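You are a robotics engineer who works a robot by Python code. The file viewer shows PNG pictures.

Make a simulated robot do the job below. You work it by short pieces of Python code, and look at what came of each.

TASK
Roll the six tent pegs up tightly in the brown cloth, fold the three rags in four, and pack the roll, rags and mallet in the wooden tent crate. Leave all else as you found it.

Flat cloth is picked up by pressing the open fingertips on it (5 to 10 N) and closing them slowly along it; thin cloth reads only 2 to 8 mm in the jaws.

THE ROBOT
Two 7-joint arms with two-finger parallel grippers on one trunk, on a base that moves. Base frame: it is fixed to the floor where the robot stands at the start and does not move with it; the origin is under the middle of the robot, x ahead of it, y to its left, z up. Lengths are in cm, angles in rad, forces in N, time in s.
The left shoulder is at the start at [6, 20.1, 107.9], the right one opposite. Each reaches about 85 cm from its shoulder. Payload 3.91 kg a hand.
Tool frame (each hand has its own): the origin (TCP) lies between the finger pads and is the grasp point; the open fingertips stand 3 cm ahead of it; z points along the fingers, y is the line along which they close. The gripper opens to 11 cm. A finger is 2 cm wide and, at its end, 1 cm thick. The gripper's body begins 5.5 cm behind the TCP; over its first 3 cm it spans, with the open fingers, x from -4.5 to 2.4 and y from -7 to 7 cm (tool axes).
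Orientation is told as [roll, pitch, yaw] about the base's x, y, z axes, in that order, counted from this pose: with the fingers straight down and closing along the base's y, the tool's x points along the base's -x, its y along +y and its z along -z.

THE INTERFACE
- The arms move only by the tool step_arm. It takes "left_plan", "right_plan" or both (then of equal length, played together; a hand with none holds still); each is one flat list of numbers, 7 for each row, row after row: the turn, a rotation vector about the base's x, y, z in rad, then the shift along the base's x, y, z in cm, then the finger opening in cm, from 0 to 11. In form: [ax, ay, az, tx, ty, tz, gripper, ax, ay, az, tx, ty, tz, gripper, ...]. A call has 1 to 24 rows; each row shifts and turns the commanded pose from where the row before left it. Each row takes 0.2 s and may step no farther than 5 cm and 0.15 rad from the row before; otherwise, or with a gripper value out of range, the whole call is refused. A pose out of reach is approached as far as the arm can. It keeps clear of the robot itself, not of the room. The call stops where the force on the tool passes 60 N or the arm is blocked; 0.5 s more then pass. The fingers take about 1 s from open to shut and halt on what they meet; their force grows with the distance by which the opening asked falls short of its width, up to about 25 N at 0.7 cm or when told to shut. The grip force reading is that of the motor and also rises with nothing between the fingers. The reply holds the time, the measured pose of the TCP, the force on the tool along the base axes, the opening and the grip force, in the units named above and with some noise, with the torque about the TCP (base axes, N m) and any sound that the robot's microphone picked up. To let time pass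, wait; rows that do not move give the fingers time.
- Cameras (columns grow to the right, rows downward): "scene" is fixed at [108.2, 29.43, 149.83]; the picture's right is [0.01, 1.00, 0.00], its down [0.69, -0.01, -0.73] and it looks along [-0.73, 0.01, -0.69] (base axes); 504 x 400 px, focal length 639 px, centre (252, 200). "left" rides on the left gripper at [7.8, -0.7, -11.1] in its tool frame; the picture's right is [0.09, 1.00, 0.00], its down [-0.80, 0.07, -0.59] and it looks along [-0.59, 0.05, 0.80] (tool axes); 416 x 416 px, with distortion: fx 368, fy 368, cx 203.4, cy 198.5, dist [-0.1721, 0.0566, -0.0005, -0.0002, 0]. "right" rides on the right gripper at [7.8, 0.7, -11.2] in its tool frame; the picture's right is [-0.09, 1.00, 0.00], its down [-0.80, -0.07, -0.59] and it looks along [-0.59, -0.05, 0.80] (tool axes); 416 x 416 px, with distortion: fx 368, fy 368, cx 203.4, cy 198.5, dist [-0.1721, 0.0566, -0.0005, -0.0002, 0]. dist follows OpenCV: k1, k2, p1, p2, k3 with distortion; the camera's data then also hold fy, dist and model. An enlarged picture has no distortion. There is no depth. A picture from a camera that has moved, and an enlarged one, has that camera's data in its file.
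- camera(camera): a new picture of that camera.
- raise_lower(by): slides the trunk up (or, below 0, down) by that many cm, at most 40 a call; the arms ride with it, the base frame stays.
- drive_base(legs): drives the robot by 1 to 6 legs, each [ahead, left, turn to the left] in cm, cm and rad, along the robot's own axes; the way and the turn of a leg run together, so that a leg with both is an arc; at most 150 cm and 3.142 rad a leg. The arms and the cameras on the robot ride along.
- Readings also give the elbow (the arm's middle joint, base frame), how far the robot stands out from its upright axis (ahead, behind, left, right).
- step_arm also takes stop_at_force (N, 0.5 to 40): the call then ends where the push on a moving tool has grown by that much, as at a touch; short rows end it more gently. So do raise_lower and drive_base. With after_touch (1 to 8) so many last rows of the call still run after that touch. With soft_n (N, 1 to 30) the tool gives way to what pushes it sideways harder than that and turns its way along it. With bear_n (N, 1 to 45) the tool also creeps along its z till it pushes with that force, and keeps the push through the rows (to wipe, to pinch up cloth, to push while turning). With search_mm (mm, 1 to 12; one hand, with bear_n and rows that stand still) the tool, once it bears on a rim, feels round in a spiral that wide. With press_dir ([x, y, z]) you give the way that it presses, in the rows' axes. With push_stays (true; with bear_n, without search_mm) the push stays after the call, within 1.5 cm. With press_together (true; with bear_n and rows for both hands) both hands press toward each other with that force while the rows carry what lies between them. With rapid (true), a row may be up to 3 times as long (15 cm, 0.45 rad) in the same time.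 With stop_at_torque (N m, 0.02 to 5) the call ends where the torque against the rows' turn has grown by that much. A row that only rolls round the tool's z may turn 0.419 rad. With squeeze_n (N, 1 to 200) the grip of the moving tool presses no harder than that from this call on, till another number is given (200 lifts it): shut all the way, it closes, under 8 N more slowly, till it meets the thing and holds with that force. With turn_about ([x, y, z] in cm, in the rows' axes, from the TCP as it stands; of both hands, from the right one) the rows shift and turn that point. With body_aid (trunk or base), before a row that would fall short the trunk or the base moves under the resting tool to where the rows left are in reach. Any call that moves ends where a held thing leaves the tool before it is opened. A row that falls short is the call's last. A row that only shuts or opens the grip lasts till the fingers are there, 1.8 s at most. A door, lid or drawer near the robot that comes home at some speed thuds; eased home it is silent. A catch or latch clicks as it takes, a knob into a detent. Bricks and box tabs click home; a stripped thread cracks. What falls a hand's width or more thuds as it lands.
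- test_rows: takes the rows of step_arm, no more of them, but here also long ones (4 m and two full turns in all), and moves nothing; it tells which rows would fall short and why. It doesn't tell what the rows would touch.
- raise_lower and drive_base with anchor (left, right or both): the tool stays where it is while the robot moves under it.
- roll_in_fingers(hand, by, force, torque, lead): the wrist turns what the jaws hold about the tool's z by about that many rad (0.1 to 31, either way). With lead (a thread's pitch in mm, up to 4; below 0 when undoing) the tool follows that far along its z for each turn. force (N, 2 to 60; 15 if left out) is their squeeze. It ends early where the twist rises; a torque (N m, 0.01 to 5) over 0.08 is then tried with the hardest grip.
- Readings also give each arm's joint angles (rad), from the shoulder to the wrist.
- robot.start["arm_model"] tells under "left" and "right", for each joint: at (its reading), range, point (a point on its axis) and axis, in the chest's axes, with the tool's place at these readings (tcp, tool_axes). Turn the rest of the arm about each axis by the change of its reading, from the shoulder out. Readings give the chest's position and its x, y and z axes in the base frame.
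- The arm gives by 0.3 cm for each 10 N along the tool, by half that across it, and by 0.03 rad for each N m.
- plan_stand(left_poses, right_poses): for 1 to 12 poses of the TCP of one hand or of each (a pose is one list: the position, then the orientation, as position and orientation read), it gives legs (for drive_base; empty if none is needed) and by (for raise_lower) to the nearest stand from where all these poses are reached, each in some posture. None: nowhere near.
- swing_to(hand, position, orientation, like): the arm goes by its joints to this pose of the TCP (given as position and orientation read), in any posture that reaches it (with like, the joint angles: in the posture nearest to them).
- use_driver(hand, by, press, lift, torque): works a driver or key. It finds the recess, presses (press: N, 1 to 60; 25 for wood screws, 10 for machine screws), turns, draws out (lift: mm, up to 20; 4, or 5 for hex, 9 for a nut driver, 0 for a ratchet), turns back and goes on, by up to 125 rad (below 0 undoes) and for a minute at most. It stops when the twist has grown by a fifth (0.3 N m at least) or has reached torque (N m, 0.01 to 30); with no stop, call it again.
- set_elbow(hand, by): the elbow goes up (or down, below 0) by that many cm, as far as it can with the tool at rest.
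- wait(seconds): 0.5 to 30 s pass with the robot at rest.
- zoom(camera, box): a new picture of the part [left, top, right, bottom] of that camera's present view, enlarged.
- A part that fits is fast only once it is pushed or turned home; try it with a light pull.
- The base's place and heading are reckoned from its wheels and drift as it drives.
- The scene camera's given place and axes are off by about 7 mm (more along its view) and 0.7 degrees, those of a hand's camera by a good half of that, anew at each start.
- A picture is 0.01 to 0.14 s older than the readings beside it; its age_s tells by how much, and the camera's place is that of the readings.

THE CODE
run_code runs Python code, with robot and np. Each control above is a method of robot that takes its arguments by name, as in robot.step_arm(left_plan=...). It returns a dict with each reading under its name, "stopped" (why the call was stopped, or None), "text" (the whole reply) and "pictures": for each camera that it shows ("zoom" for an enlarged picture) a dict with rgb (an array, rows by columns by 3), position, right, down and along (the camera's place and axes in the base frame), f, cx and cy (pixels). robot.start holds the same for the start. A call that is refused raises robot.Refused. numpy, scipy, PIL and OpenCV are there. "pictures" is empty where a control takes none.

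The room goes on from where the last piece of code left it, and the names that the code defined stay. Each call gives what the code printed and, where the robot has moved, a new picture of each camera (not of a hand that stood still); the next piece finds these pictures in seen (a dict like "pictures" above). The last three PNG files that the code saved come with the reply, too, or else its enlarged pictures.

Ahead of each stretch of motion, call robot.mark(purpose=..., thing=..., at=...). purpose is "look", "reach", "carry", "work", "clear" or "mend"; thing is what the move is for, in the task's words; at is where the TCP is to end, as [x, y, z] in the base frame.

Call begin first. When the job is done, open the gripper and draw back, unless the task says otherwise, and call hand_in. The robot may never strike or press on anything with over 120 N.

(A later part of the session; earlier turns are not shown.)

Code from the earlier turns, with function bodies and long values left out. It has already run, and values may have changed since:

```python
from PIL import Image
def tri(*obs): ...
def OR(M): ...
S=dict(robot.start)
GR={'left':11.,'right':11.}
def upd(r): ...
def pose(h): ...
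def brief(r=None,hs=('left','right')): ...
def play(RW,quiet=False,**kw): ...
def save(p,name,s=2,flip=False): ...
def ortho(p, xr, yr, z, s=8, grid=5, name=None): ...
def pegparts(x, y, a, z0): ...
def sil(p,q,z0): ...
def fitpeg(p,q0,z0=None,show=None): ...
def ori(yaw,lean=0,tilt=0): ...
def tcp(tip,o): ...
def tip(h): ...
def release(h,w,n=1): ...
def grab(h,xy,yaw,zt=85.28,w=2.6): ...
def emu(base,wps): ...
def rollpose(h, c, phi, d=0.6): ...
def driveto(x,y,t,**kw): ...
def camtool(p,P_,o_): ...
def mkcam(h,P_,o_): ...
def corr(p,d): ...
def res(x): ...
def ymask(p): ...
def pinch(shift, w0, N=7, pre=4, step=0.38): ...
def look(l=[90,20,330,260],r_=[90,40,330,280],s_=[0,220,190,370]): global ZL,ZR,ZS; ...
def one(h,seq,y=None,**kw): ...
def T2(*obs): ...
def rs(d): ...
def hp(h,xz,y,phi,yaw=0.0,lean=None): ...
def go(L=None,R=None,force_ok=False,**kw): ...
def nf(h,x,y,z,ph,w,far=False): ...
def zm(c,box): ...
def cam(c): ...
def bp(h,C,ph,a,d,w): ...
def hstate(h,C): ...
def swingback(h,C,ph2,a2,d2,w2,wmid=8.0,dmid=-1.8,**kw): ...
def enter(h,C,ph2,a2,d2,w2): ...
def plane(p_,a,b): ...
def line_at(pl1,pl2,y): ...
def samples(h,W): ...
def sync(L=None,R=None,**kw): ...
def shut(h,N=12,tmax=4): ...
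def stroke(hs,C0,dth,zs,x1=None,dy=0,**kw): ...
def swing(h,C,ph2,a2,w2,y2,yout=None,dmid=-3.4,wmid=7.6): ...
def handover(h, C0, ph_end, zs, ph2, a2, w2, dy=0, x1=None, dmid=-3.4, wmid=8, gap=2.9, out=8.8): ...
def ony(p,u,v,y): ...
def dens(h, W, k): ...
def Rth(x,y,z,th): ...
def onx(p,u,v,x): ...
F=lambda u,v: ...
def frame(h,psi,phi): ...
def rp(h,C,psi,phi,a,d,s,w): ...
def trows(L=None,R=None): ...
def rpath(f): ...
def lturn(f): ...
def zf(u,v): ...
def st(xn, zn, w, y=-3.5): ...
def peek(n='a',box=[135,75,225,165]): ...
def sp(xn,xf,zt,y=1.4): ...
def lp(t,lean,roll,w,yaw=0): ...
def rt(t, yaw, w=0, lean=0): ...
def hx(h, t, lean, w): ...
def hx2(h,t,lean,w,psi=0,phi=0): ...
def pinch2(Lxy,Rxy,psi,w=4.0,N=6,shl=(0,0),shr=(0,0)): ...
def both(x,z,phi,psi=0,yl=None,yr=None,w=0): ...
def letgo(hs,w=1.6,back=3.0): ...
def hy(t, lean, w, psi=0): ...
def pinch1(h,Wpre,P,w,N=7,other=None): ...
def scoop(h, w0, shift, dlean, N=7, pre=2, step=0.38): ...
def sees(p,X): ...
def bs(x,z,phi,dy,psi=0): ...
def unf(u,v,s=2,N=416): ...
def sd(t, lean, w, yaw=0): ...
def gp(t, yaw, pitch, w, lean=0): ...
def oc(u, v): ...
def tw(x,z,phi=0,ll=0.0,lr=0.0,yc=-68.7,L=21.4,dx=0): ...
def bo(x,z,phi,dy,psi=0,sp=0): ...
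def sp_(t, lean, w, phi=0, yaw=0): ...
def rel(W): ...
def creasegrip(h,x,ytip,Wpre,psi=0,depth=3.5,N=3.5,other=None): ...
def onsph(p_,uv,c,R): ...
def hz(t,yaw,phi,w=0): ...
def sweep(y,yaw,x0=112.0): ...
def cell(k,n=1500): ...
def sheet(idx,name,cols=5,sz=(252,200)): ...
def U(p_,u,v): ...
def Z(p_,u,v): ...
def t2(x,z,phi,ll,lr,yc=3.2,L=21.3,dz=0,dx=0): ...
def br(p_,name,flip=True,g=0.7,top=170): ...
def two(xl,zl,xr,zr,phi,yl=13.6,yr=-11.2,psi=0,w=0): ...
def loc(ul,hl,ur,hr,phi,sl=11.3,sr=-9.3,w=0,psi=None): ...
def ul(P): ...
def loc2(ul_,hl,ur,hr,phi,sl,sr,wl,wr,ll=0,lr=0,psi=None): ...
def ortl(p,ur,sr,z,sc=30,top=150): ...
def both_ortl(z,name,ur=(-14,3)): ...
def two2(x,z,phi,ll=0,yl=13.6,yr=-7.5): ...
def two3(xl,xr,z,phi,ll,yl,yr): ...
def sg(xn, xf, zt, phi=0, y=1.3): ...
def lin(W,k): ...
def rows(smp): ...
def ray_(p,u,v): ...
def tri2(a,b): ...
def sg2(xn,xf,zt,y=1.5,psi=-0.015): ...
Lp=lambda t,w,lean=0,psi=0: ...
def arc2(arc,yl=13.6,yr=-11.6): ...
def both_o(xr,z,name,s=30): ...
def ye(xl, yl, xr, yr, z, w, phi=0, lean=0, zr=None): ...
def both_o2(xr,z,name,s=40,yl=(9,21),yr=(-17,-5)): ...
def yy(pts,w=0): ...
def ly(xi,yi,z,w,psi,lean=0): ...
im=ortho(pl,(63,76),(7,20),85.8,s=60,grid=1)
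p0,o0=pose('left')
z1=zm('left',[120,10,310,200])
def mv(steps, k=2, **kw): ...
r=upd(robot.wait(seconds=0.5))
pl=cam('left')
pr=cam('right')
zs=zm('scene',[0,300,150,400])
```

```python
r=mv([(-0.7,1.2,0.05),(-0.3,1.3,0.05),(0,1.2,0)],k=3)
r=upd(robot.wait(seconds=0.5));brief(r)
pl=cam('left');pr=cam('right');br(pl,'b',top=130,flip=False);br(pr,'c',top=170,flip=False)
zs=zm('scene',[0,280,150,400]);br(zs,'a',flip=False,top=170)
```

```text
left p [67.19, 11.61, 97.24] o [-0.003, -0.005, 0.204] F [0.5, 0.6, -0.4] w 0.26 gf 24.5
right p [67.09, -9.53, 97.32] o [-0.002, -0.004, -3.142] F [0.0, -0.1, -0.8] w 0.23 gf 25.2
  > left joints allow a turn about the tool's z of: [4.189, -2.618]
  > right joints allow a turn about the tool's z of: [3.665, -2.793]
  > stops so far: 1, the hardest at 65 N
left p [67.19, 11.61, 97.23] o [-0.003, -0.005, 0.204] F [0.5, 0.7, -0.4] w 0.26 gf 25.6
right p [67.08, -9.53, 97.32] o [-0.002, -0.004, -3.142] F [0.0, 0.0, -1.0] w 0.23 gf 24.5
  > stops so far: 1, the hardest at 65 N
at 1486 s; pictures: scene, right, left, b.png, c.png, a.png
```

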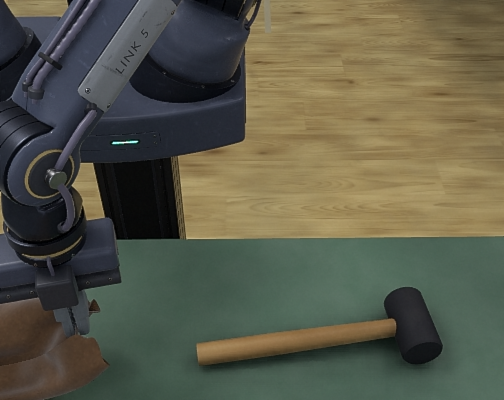

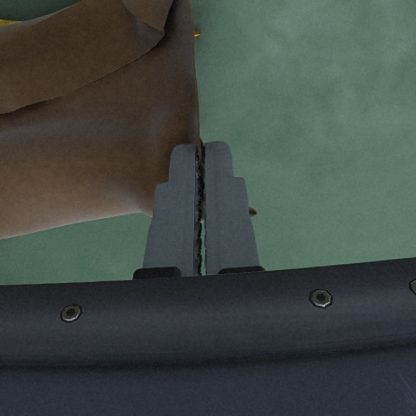

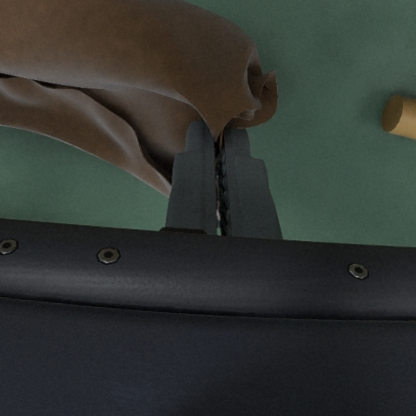

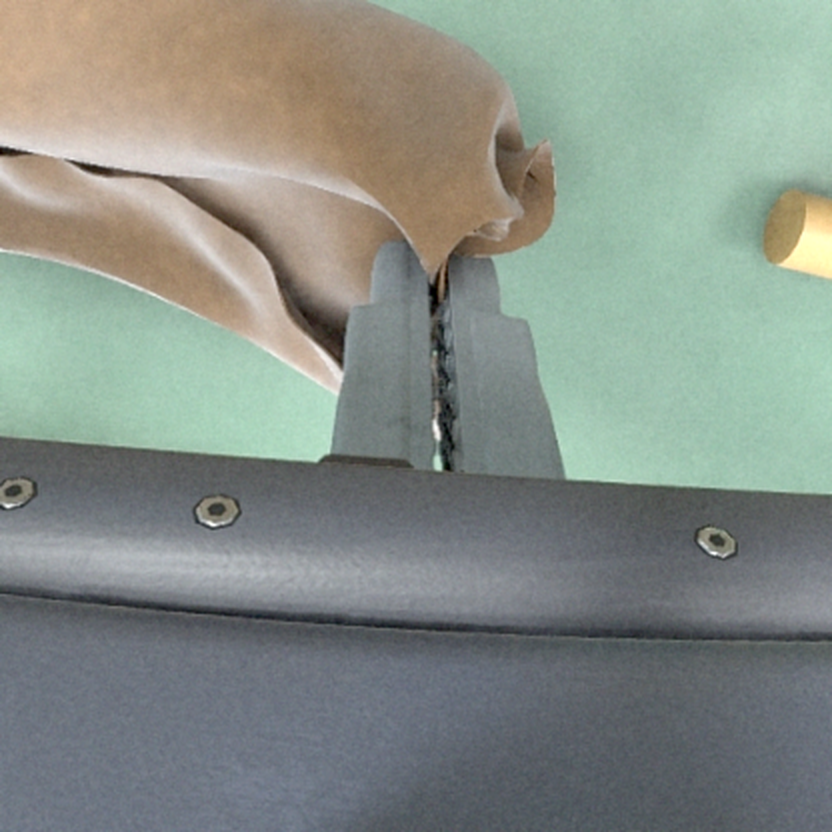

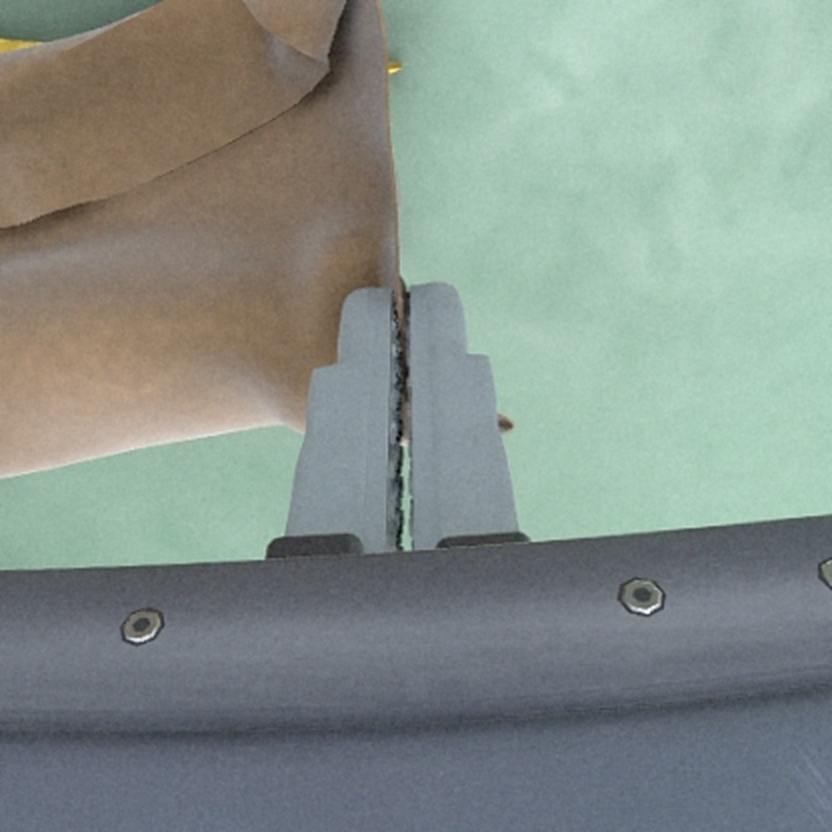

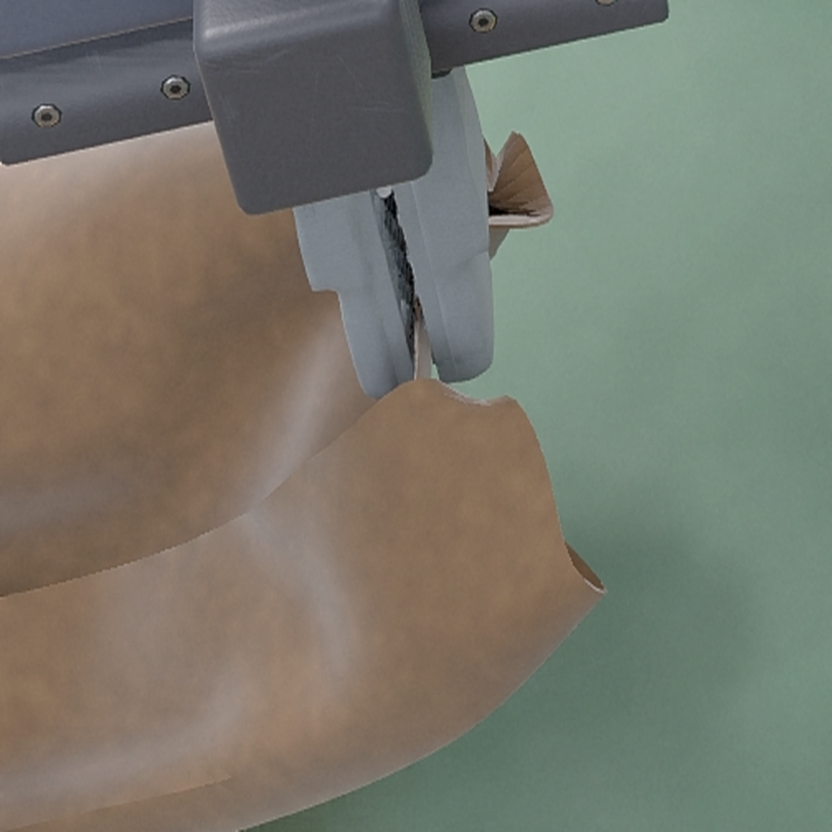

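```python
im=ortho(pr,(56,80),(-18,12),85.6,s=30,grid=2);Image.fromarray((255*np.clip(np.array(im)/150,0,1)**0.8).astype('u1')).save('a.png')
z2=zm('right',[0,0,240,240]);br(z2,'b',top=150,flip=False)
z1=zm('left',[0,0,240,240]);br(z1,'c',top=120,flip=False)
print(pl['position'],pr['position'])
```

```text
[ 59.984   9.039 108.58 ] [ 75.288 -10.277 108.177]
at 1486 s; pictures: a.png, b.png, c.png
```

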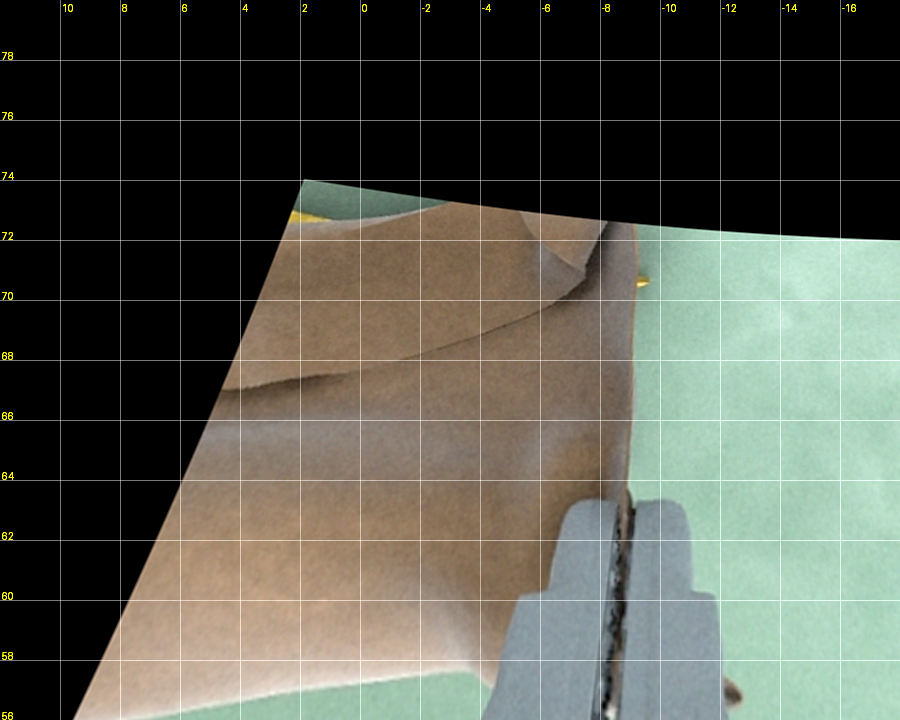

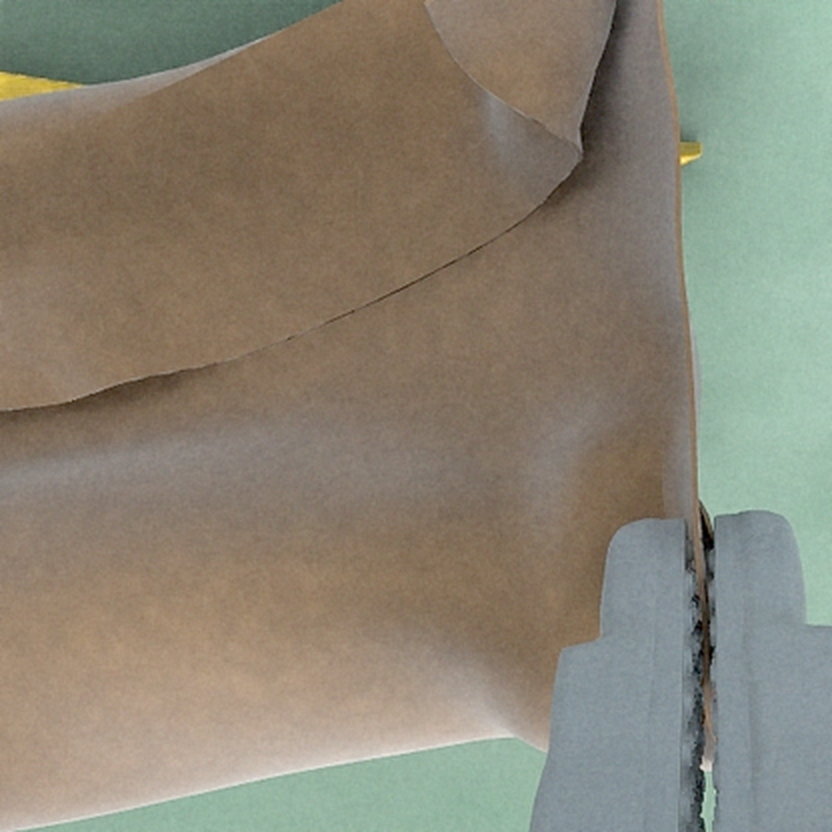

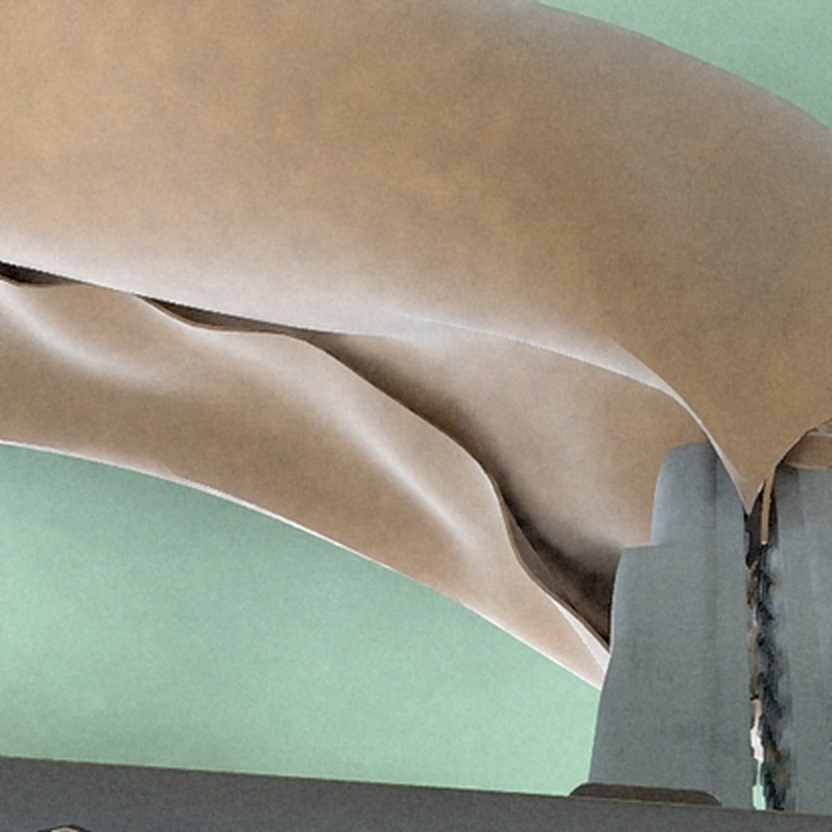

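```python
robot.mark(purpose='mend',thing='tent pegs',at=[66,-2.5,97.5])
r=mv([(-0.3,0.2,0,2.3)]*3,k=2)
r=upd(robot.wait(seconds=0.5));brief(r);print(S['left_moment'],S['right_moment'])
pl=cam('left');pr=cam('right');br(pr,'c',top=170,flip=False)
im=ortho(pr,(56,80),(-18,12),85.6,s=30,grid=2);Image.fromarray((255*np.clip(np.array(im)/150,0,1)**0.8).astype('u1')).save('a.png')
zs=zm('scene',[0,250,190,400]);br(zs,'b',flip=False,top=170)
```

```text
left p [66.29, 18.53, 97.84] o [-0.005, -0.005, 0.204] F [0.8, 0.4, -0.5] w 0.26 gf 25.6
right p [66.19, -2.62, 97.92] o [-0.002, -0.004, -3.142] F [-0.1, -0.1, -0.9] w 0.23 gf 25.3
  > left joints allow a turn about the tool's z of: [4.189, -2.793]
  > right joints allow a turn about the tool's z of: [3.491, -2.967]
  > stops so far: 1, the hardest at 65 N
left p [66.29, 18.51, 97.85] o [-0.003, -0.005, 0.204] F [0.8, 0.6, -0.5] w 0.26 gf 25.6
right p [66.2, -2.65, 97.93] o [-0.002, -0.004, -3.142] F [0.1, -0.2, -0.8] w 0.23 gf 25.6
  > stops so far: 1, the hardest at 65 N
[-0.11, 0.08, 0.01] [0.03, 0.01, 0.02]
at 1488 s; pictures: scene, right, left, c.png, a.png, b.png
```

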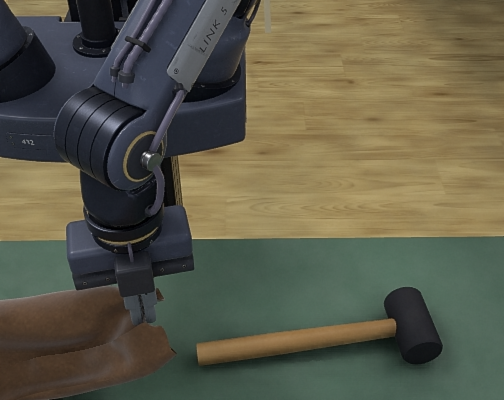

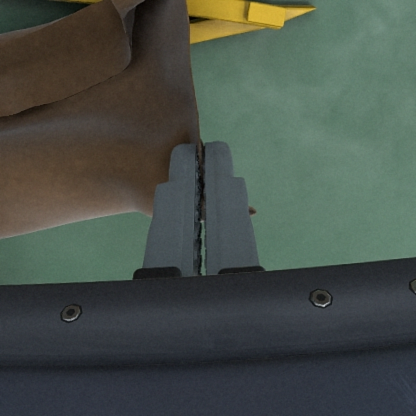

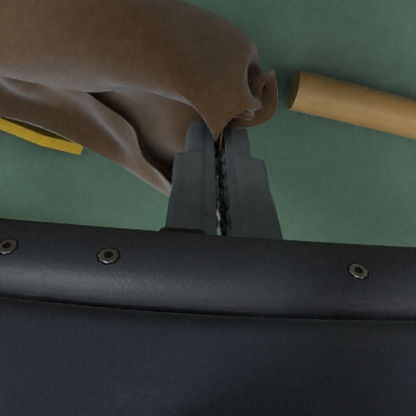

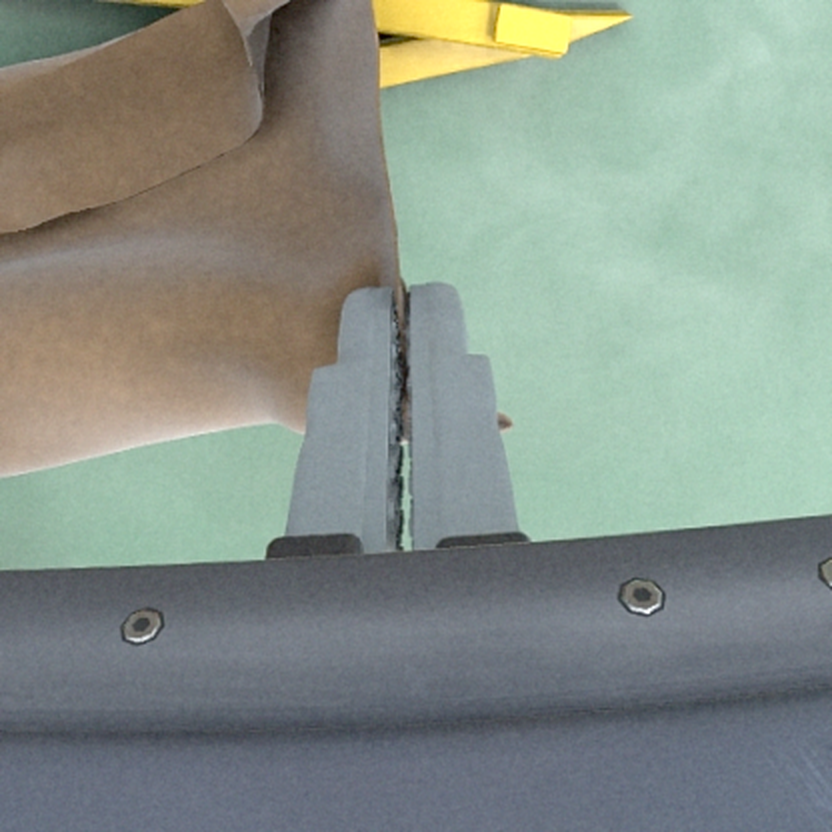

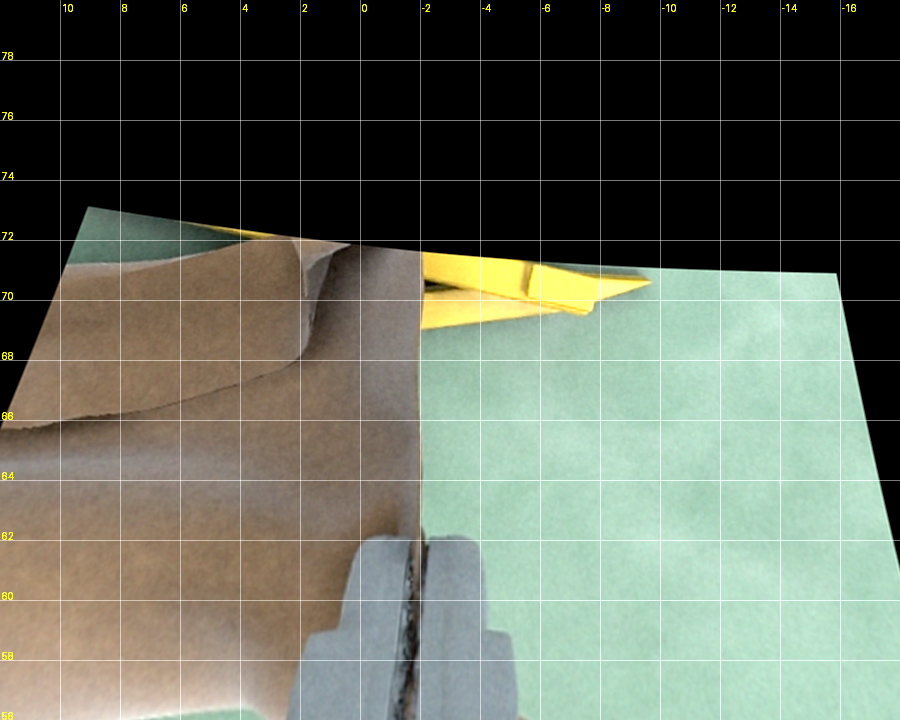

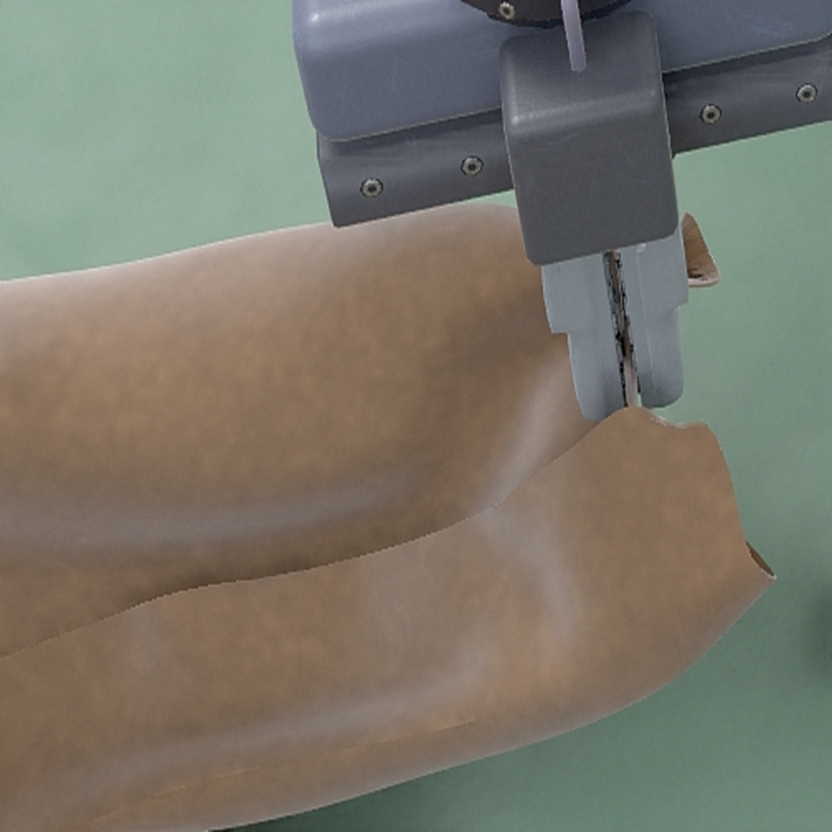

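```python
robot.mark(purpose='mend',thing='brown cloth with the tent pegs',at=[65.0,-9.7,88.7])
r=mv([(-0.6,-0.6,0,-3.4),(-0.5,-1.4,0,-3.2),(-0.1,-3.0,0,0),(0,-2.2,-0.1,0)],k=3,quiet=True)
r=mv([(0,-1.0,0,0),(0,-0.7,0,0)],k=3,stop_at_force=3)
pl=cam('left');pr=cam('right');br(pl,'b',top=130,flip=False);br(pr,'c',top=170,flip=False);print(tip('left'),tip('right'))
```

```text
left p [65.08, 11.99, 89.61] o [-0.003, -0.003, 0.204] F [0.6, 0.8, 0.9] w 0.26 gf 25.2
right p [64.96, -9.31, 89.57] o [-0.002, -0.004, -3.142] F [0.5, -0.3, -0.4] w 0.23 gf 25.6
STOPPED: stopped in row 6 (left hand): the force on the tool changed by as much as was asked; the commanded pose now lies on the row's line, as far along as the tool got
  > left joints allow a turn about the tool's z of: [4.363, -2.618]
  > right joints allow a turn about the tool's z of: [3.665, -2.793]
  > stops so far: 1, the hardest at 65 N
  > stopped in row 6 (left hand): the force on the tool changed by as much as was asked; the commanded pose now lies on the row's line, as far along as the tool got
[65.091 11.983 86.61 ] [64.948 -9.304 86.57 ]
at 1493 s; pictures: scene, right, left, b.png, c.png
```

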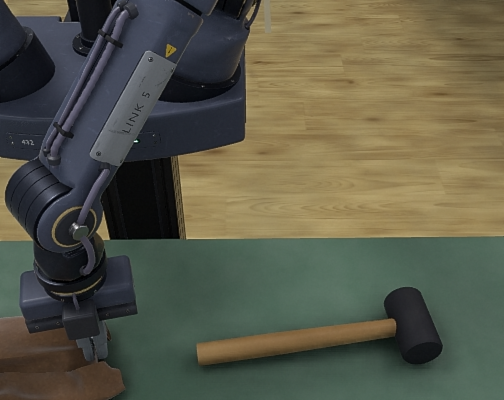

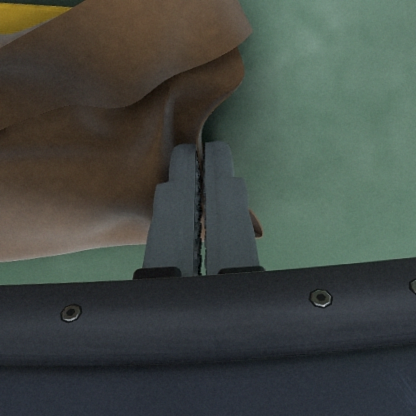

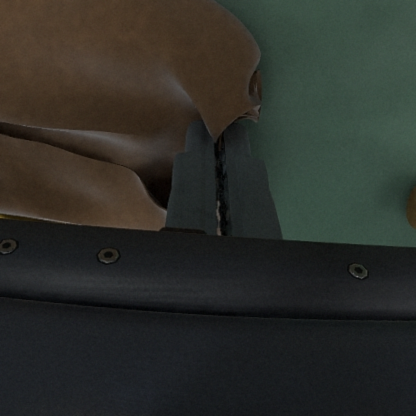

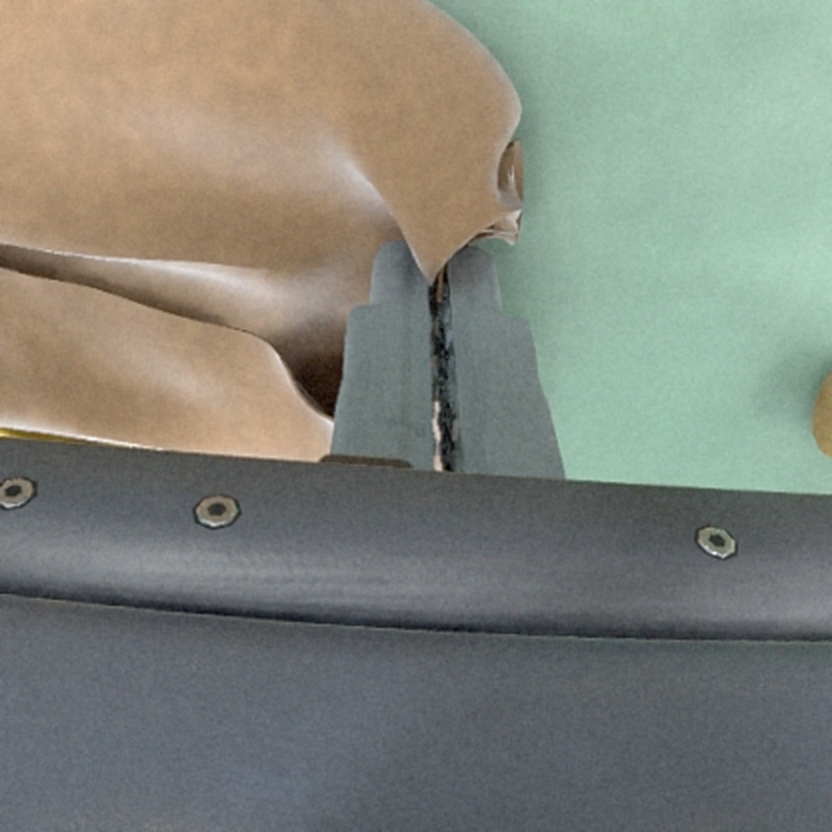

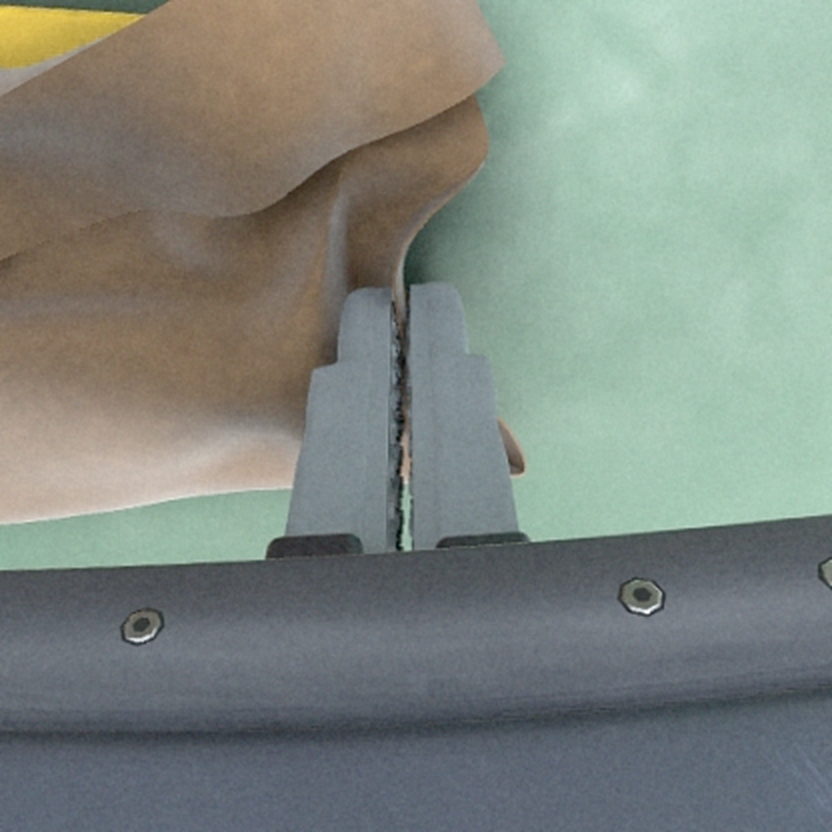

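```python
Lr=[[0,0,0,0,0.55,0.15,1.0],[0,0,0,0,0.6,0.15,2.2],[0,0,0,0,0.5,0.2,2.6],[0,0,0,0,0.5,1.0,2.8],[0,0,0,0,0.3,1.8,3]]
Rr=[[a,b,c,d,-e,f,g] for a,b,c,d,e,f,g in Lr]
r=play({'left':Lr,'right':Rr},quiet=True,squeeze_n=200)
robot.mark(purpose='mend',thing='brown cloth (outer corners)',at=[68,-11.5,95])
WL=[hx2('left',(66.5,15,92),0.05,4,0.8),hx2('left',(67.5,15.5,92.5),0.1,5)];WR=[hx2('right',(66.5,-11.5,92),-0.05,4,0.8),hx2('right',(68.5,-11.5,92.5),-0.1,5)]
r=go(WL,WR,v=2,w=0.14)
pl=cam('left');pr=cam('right');br(pl,'b',top=130);br(pr,'c',top=170)
both_o((56,80),86.3,'a')
```

```text
left p [67.48, 15.94, 95.46] o [-0.009, -0.105, -1.576] F [0.4, 0.7, 0.0] w 4.96 gf 0.1
right p [68.53, -11.79, 95.33] o [0.0, -0.096, 1.571] F [0.0, 0.4, -0.3] w 4.87 gf 0.1
  > left joints allow a turn about the tool's z of: [2.443, -4.712]
  > right joints allow a turn about the tool's z of: [2.269, -4.363]
  > stops so far: 1, the hardest at 65 N
at 1498 s; pictures: scene, right, left, b.png, c.png, a.png
```

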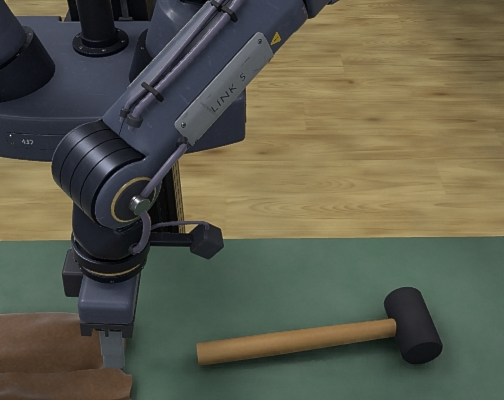

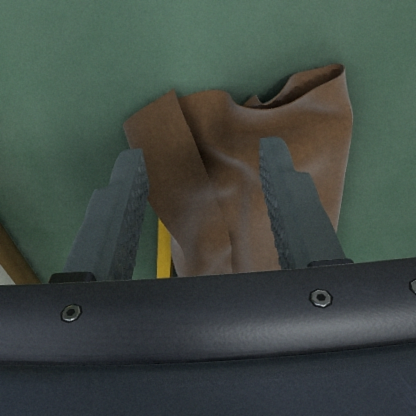

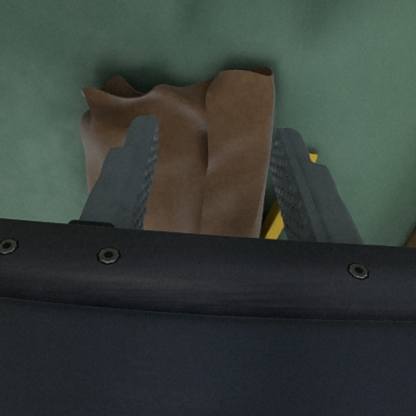

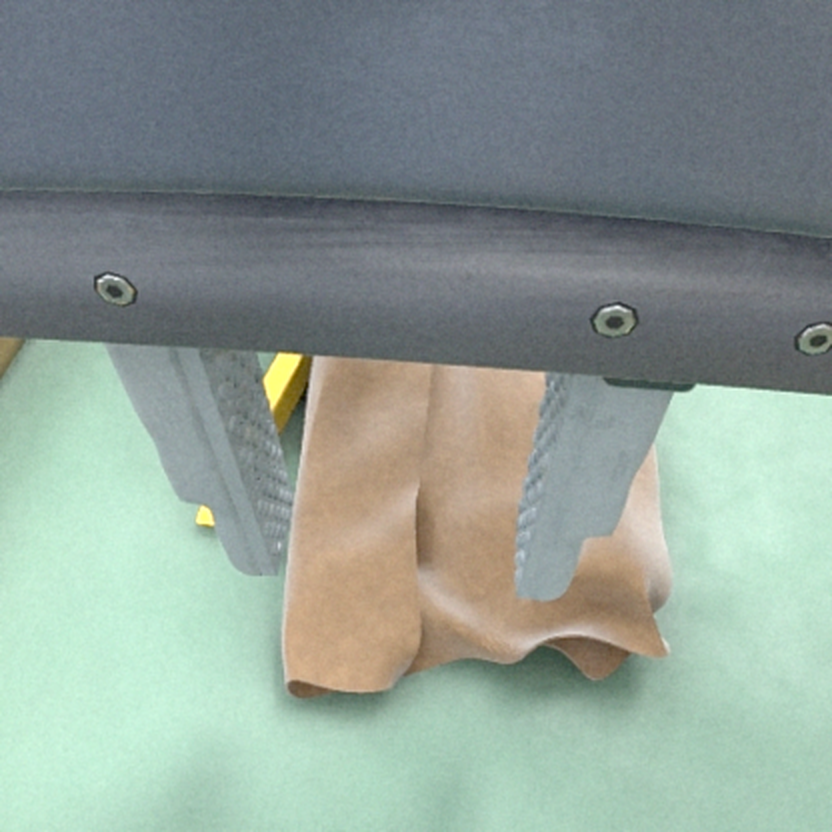

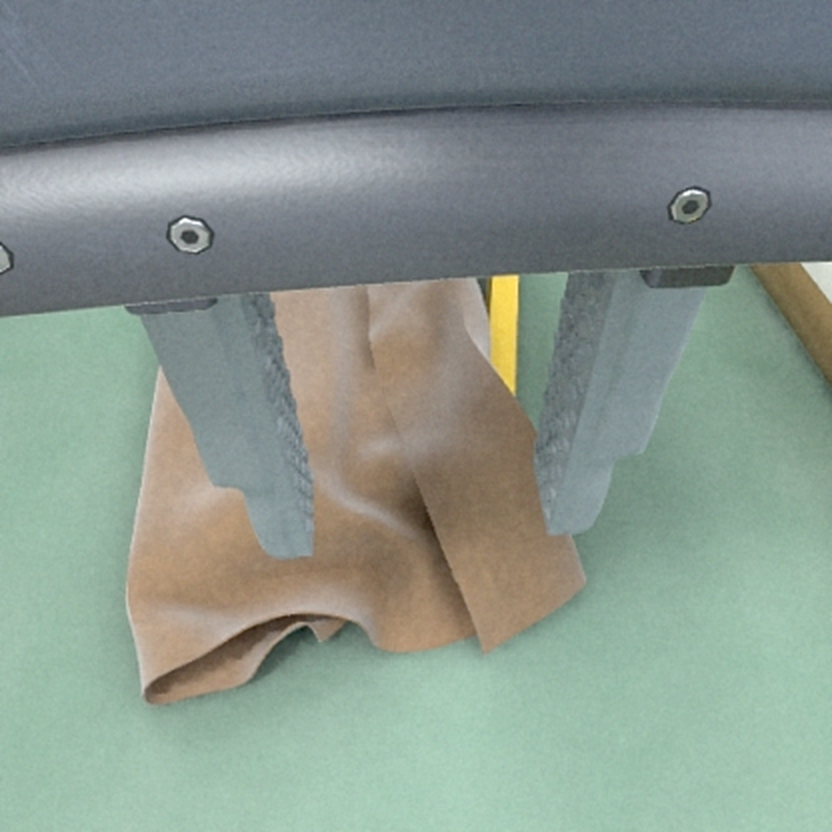

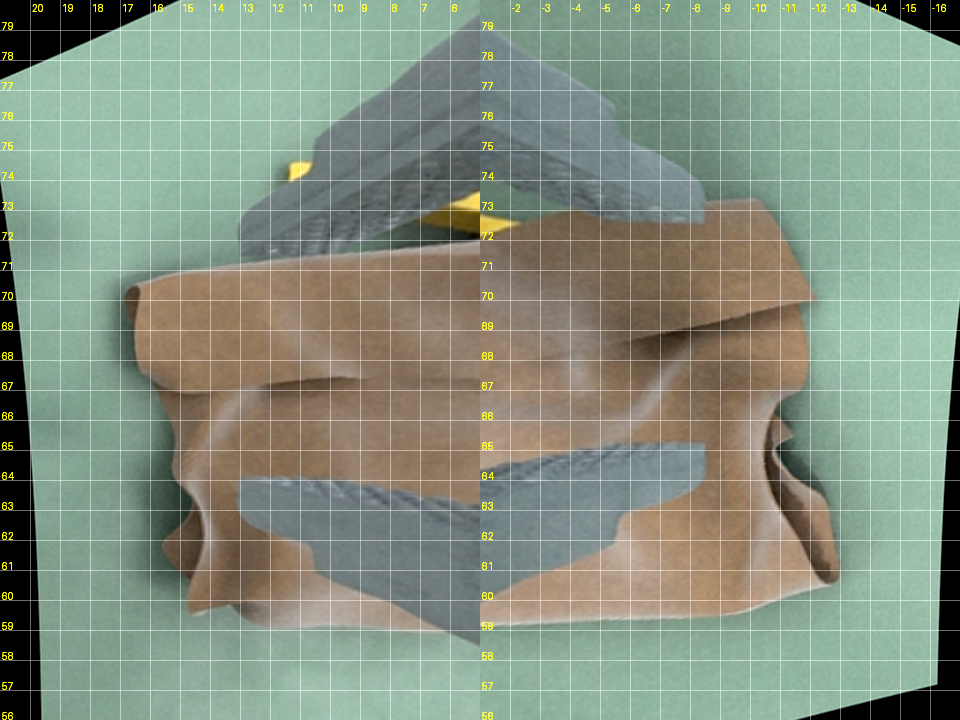

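```python
plA,prA=pl,pr
r=go([hx2('left',(69.9,14.9,88.8),0,3.4)],[hx2('right',(72.3,-10.0,89.5),0,3.4)],v=2,quiet=True)
pl=cam('left');pr=cam('right');br(pl,'b',top=130);br(pr,'c',top=170)
both_o((62,78),86.3,'a')
```

```text
at 1499 s; pictures: scene, right, left, b.png, c.png, a.png
```

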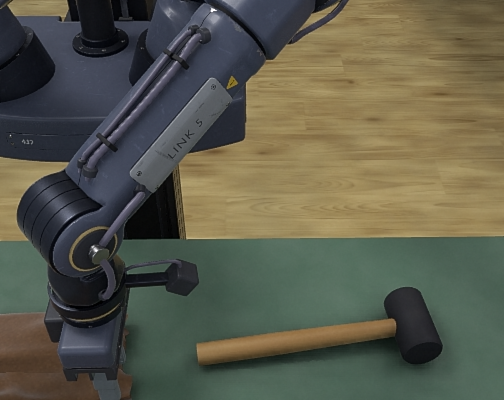

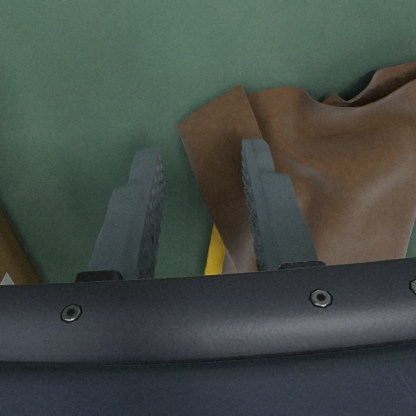

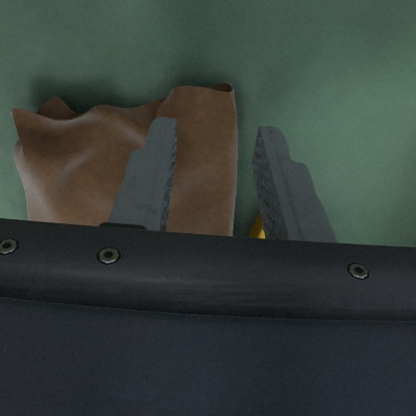

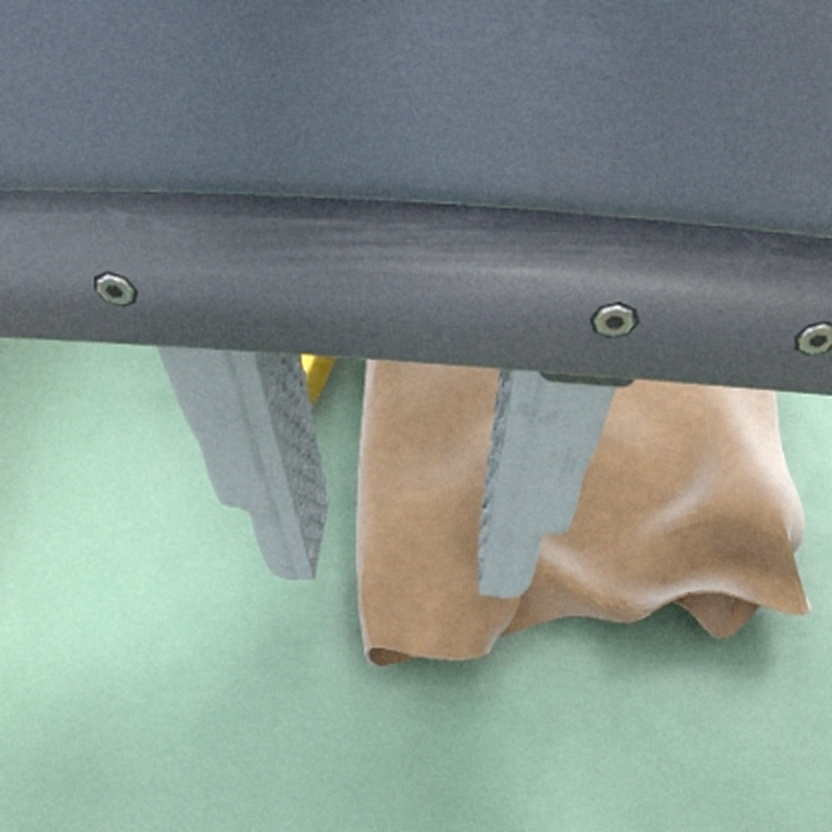

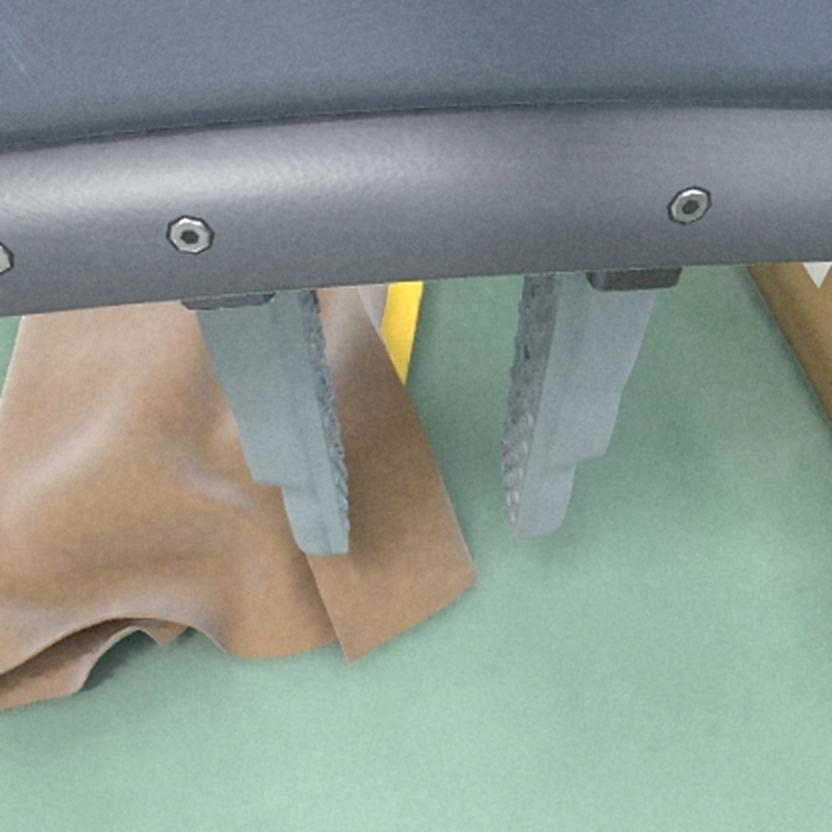

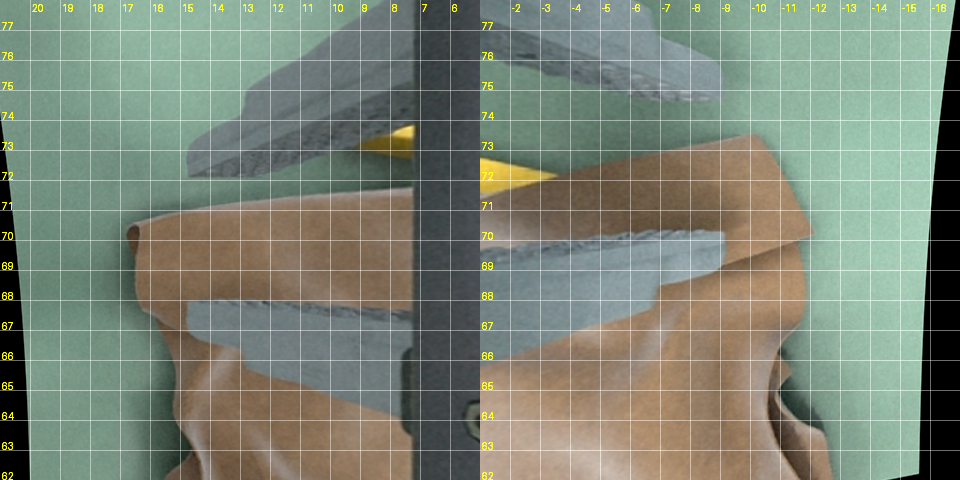

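```python
print('R fold corner',tri(U(prA,585,580),U(pr,476,574)))
print('R free corner',tri(U(prA,486,653),U(pr,349,661)))
print('L fold top',tri(U(plA,292,681),U(pl,372,648)))
print('L fold bottom',tri(U(plA,297,697),U(pl,378,665)))
print('L hem corner',tri(U(plA,390,689),U(pl,488,655)))
```

```text
R fold corner (array([73.684, -9.584, 85.25 ]), [0.01, 0.01])
R free corner (array([ 70.185, -11.831,  85.53 ]), [0.02, 0.02])
L fold top (array([70.458, 16.208, 85.786]), [0.01, 0.01])
L fold bottom (array([70.308, 16.478, 85.314]), [0.0, 0.0])
L hem corner (array([67.615, 16.124, 85.726]), [0.01, 0.01])
at 1499 s; pictures: none, as the robot has not moved
```

```python
Lp_=lambda z:hx2('left',(69.35,14.6,z),0,4.3);Rp_=lambda z:hx2('right',(71.75,-10.85,z),0,4.9)
r=go([Lp_(88),Lp_(86.2)],[Rp_(88.5),Rp_(86.2)],v=1.2,quiet=True,squeeze_n=200)
r=go([Lp_(85.25)],[Rp_(85.25)],v=0.35,stop_at_force=3)
pl=cam('left');pr=cam('right');br(pl,'b',top=130);br(pr,'c',top=170)
```

```text
left p [69.36, 14.6, 88.25] o [-0.005, -0.005, -1.571] F [0.6, 0.5, 0.0] w 4.26 gf 0.1
right p [71.77, -10.86, 88.32] o [0.007, -0.002, 1.572] F [0.3, -0.2, -0.4] w 4.87 gf 0.0
  > left joints allow a turn about the tool's z of: [2.443, -4.538]
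  > right joints allow a turn about the tool's z of: [2.094, -4.363]
  > stops so far: 1, the hardest at 65 N
at 1502 s; pictures: scene, right, left, b.png, c.png
```

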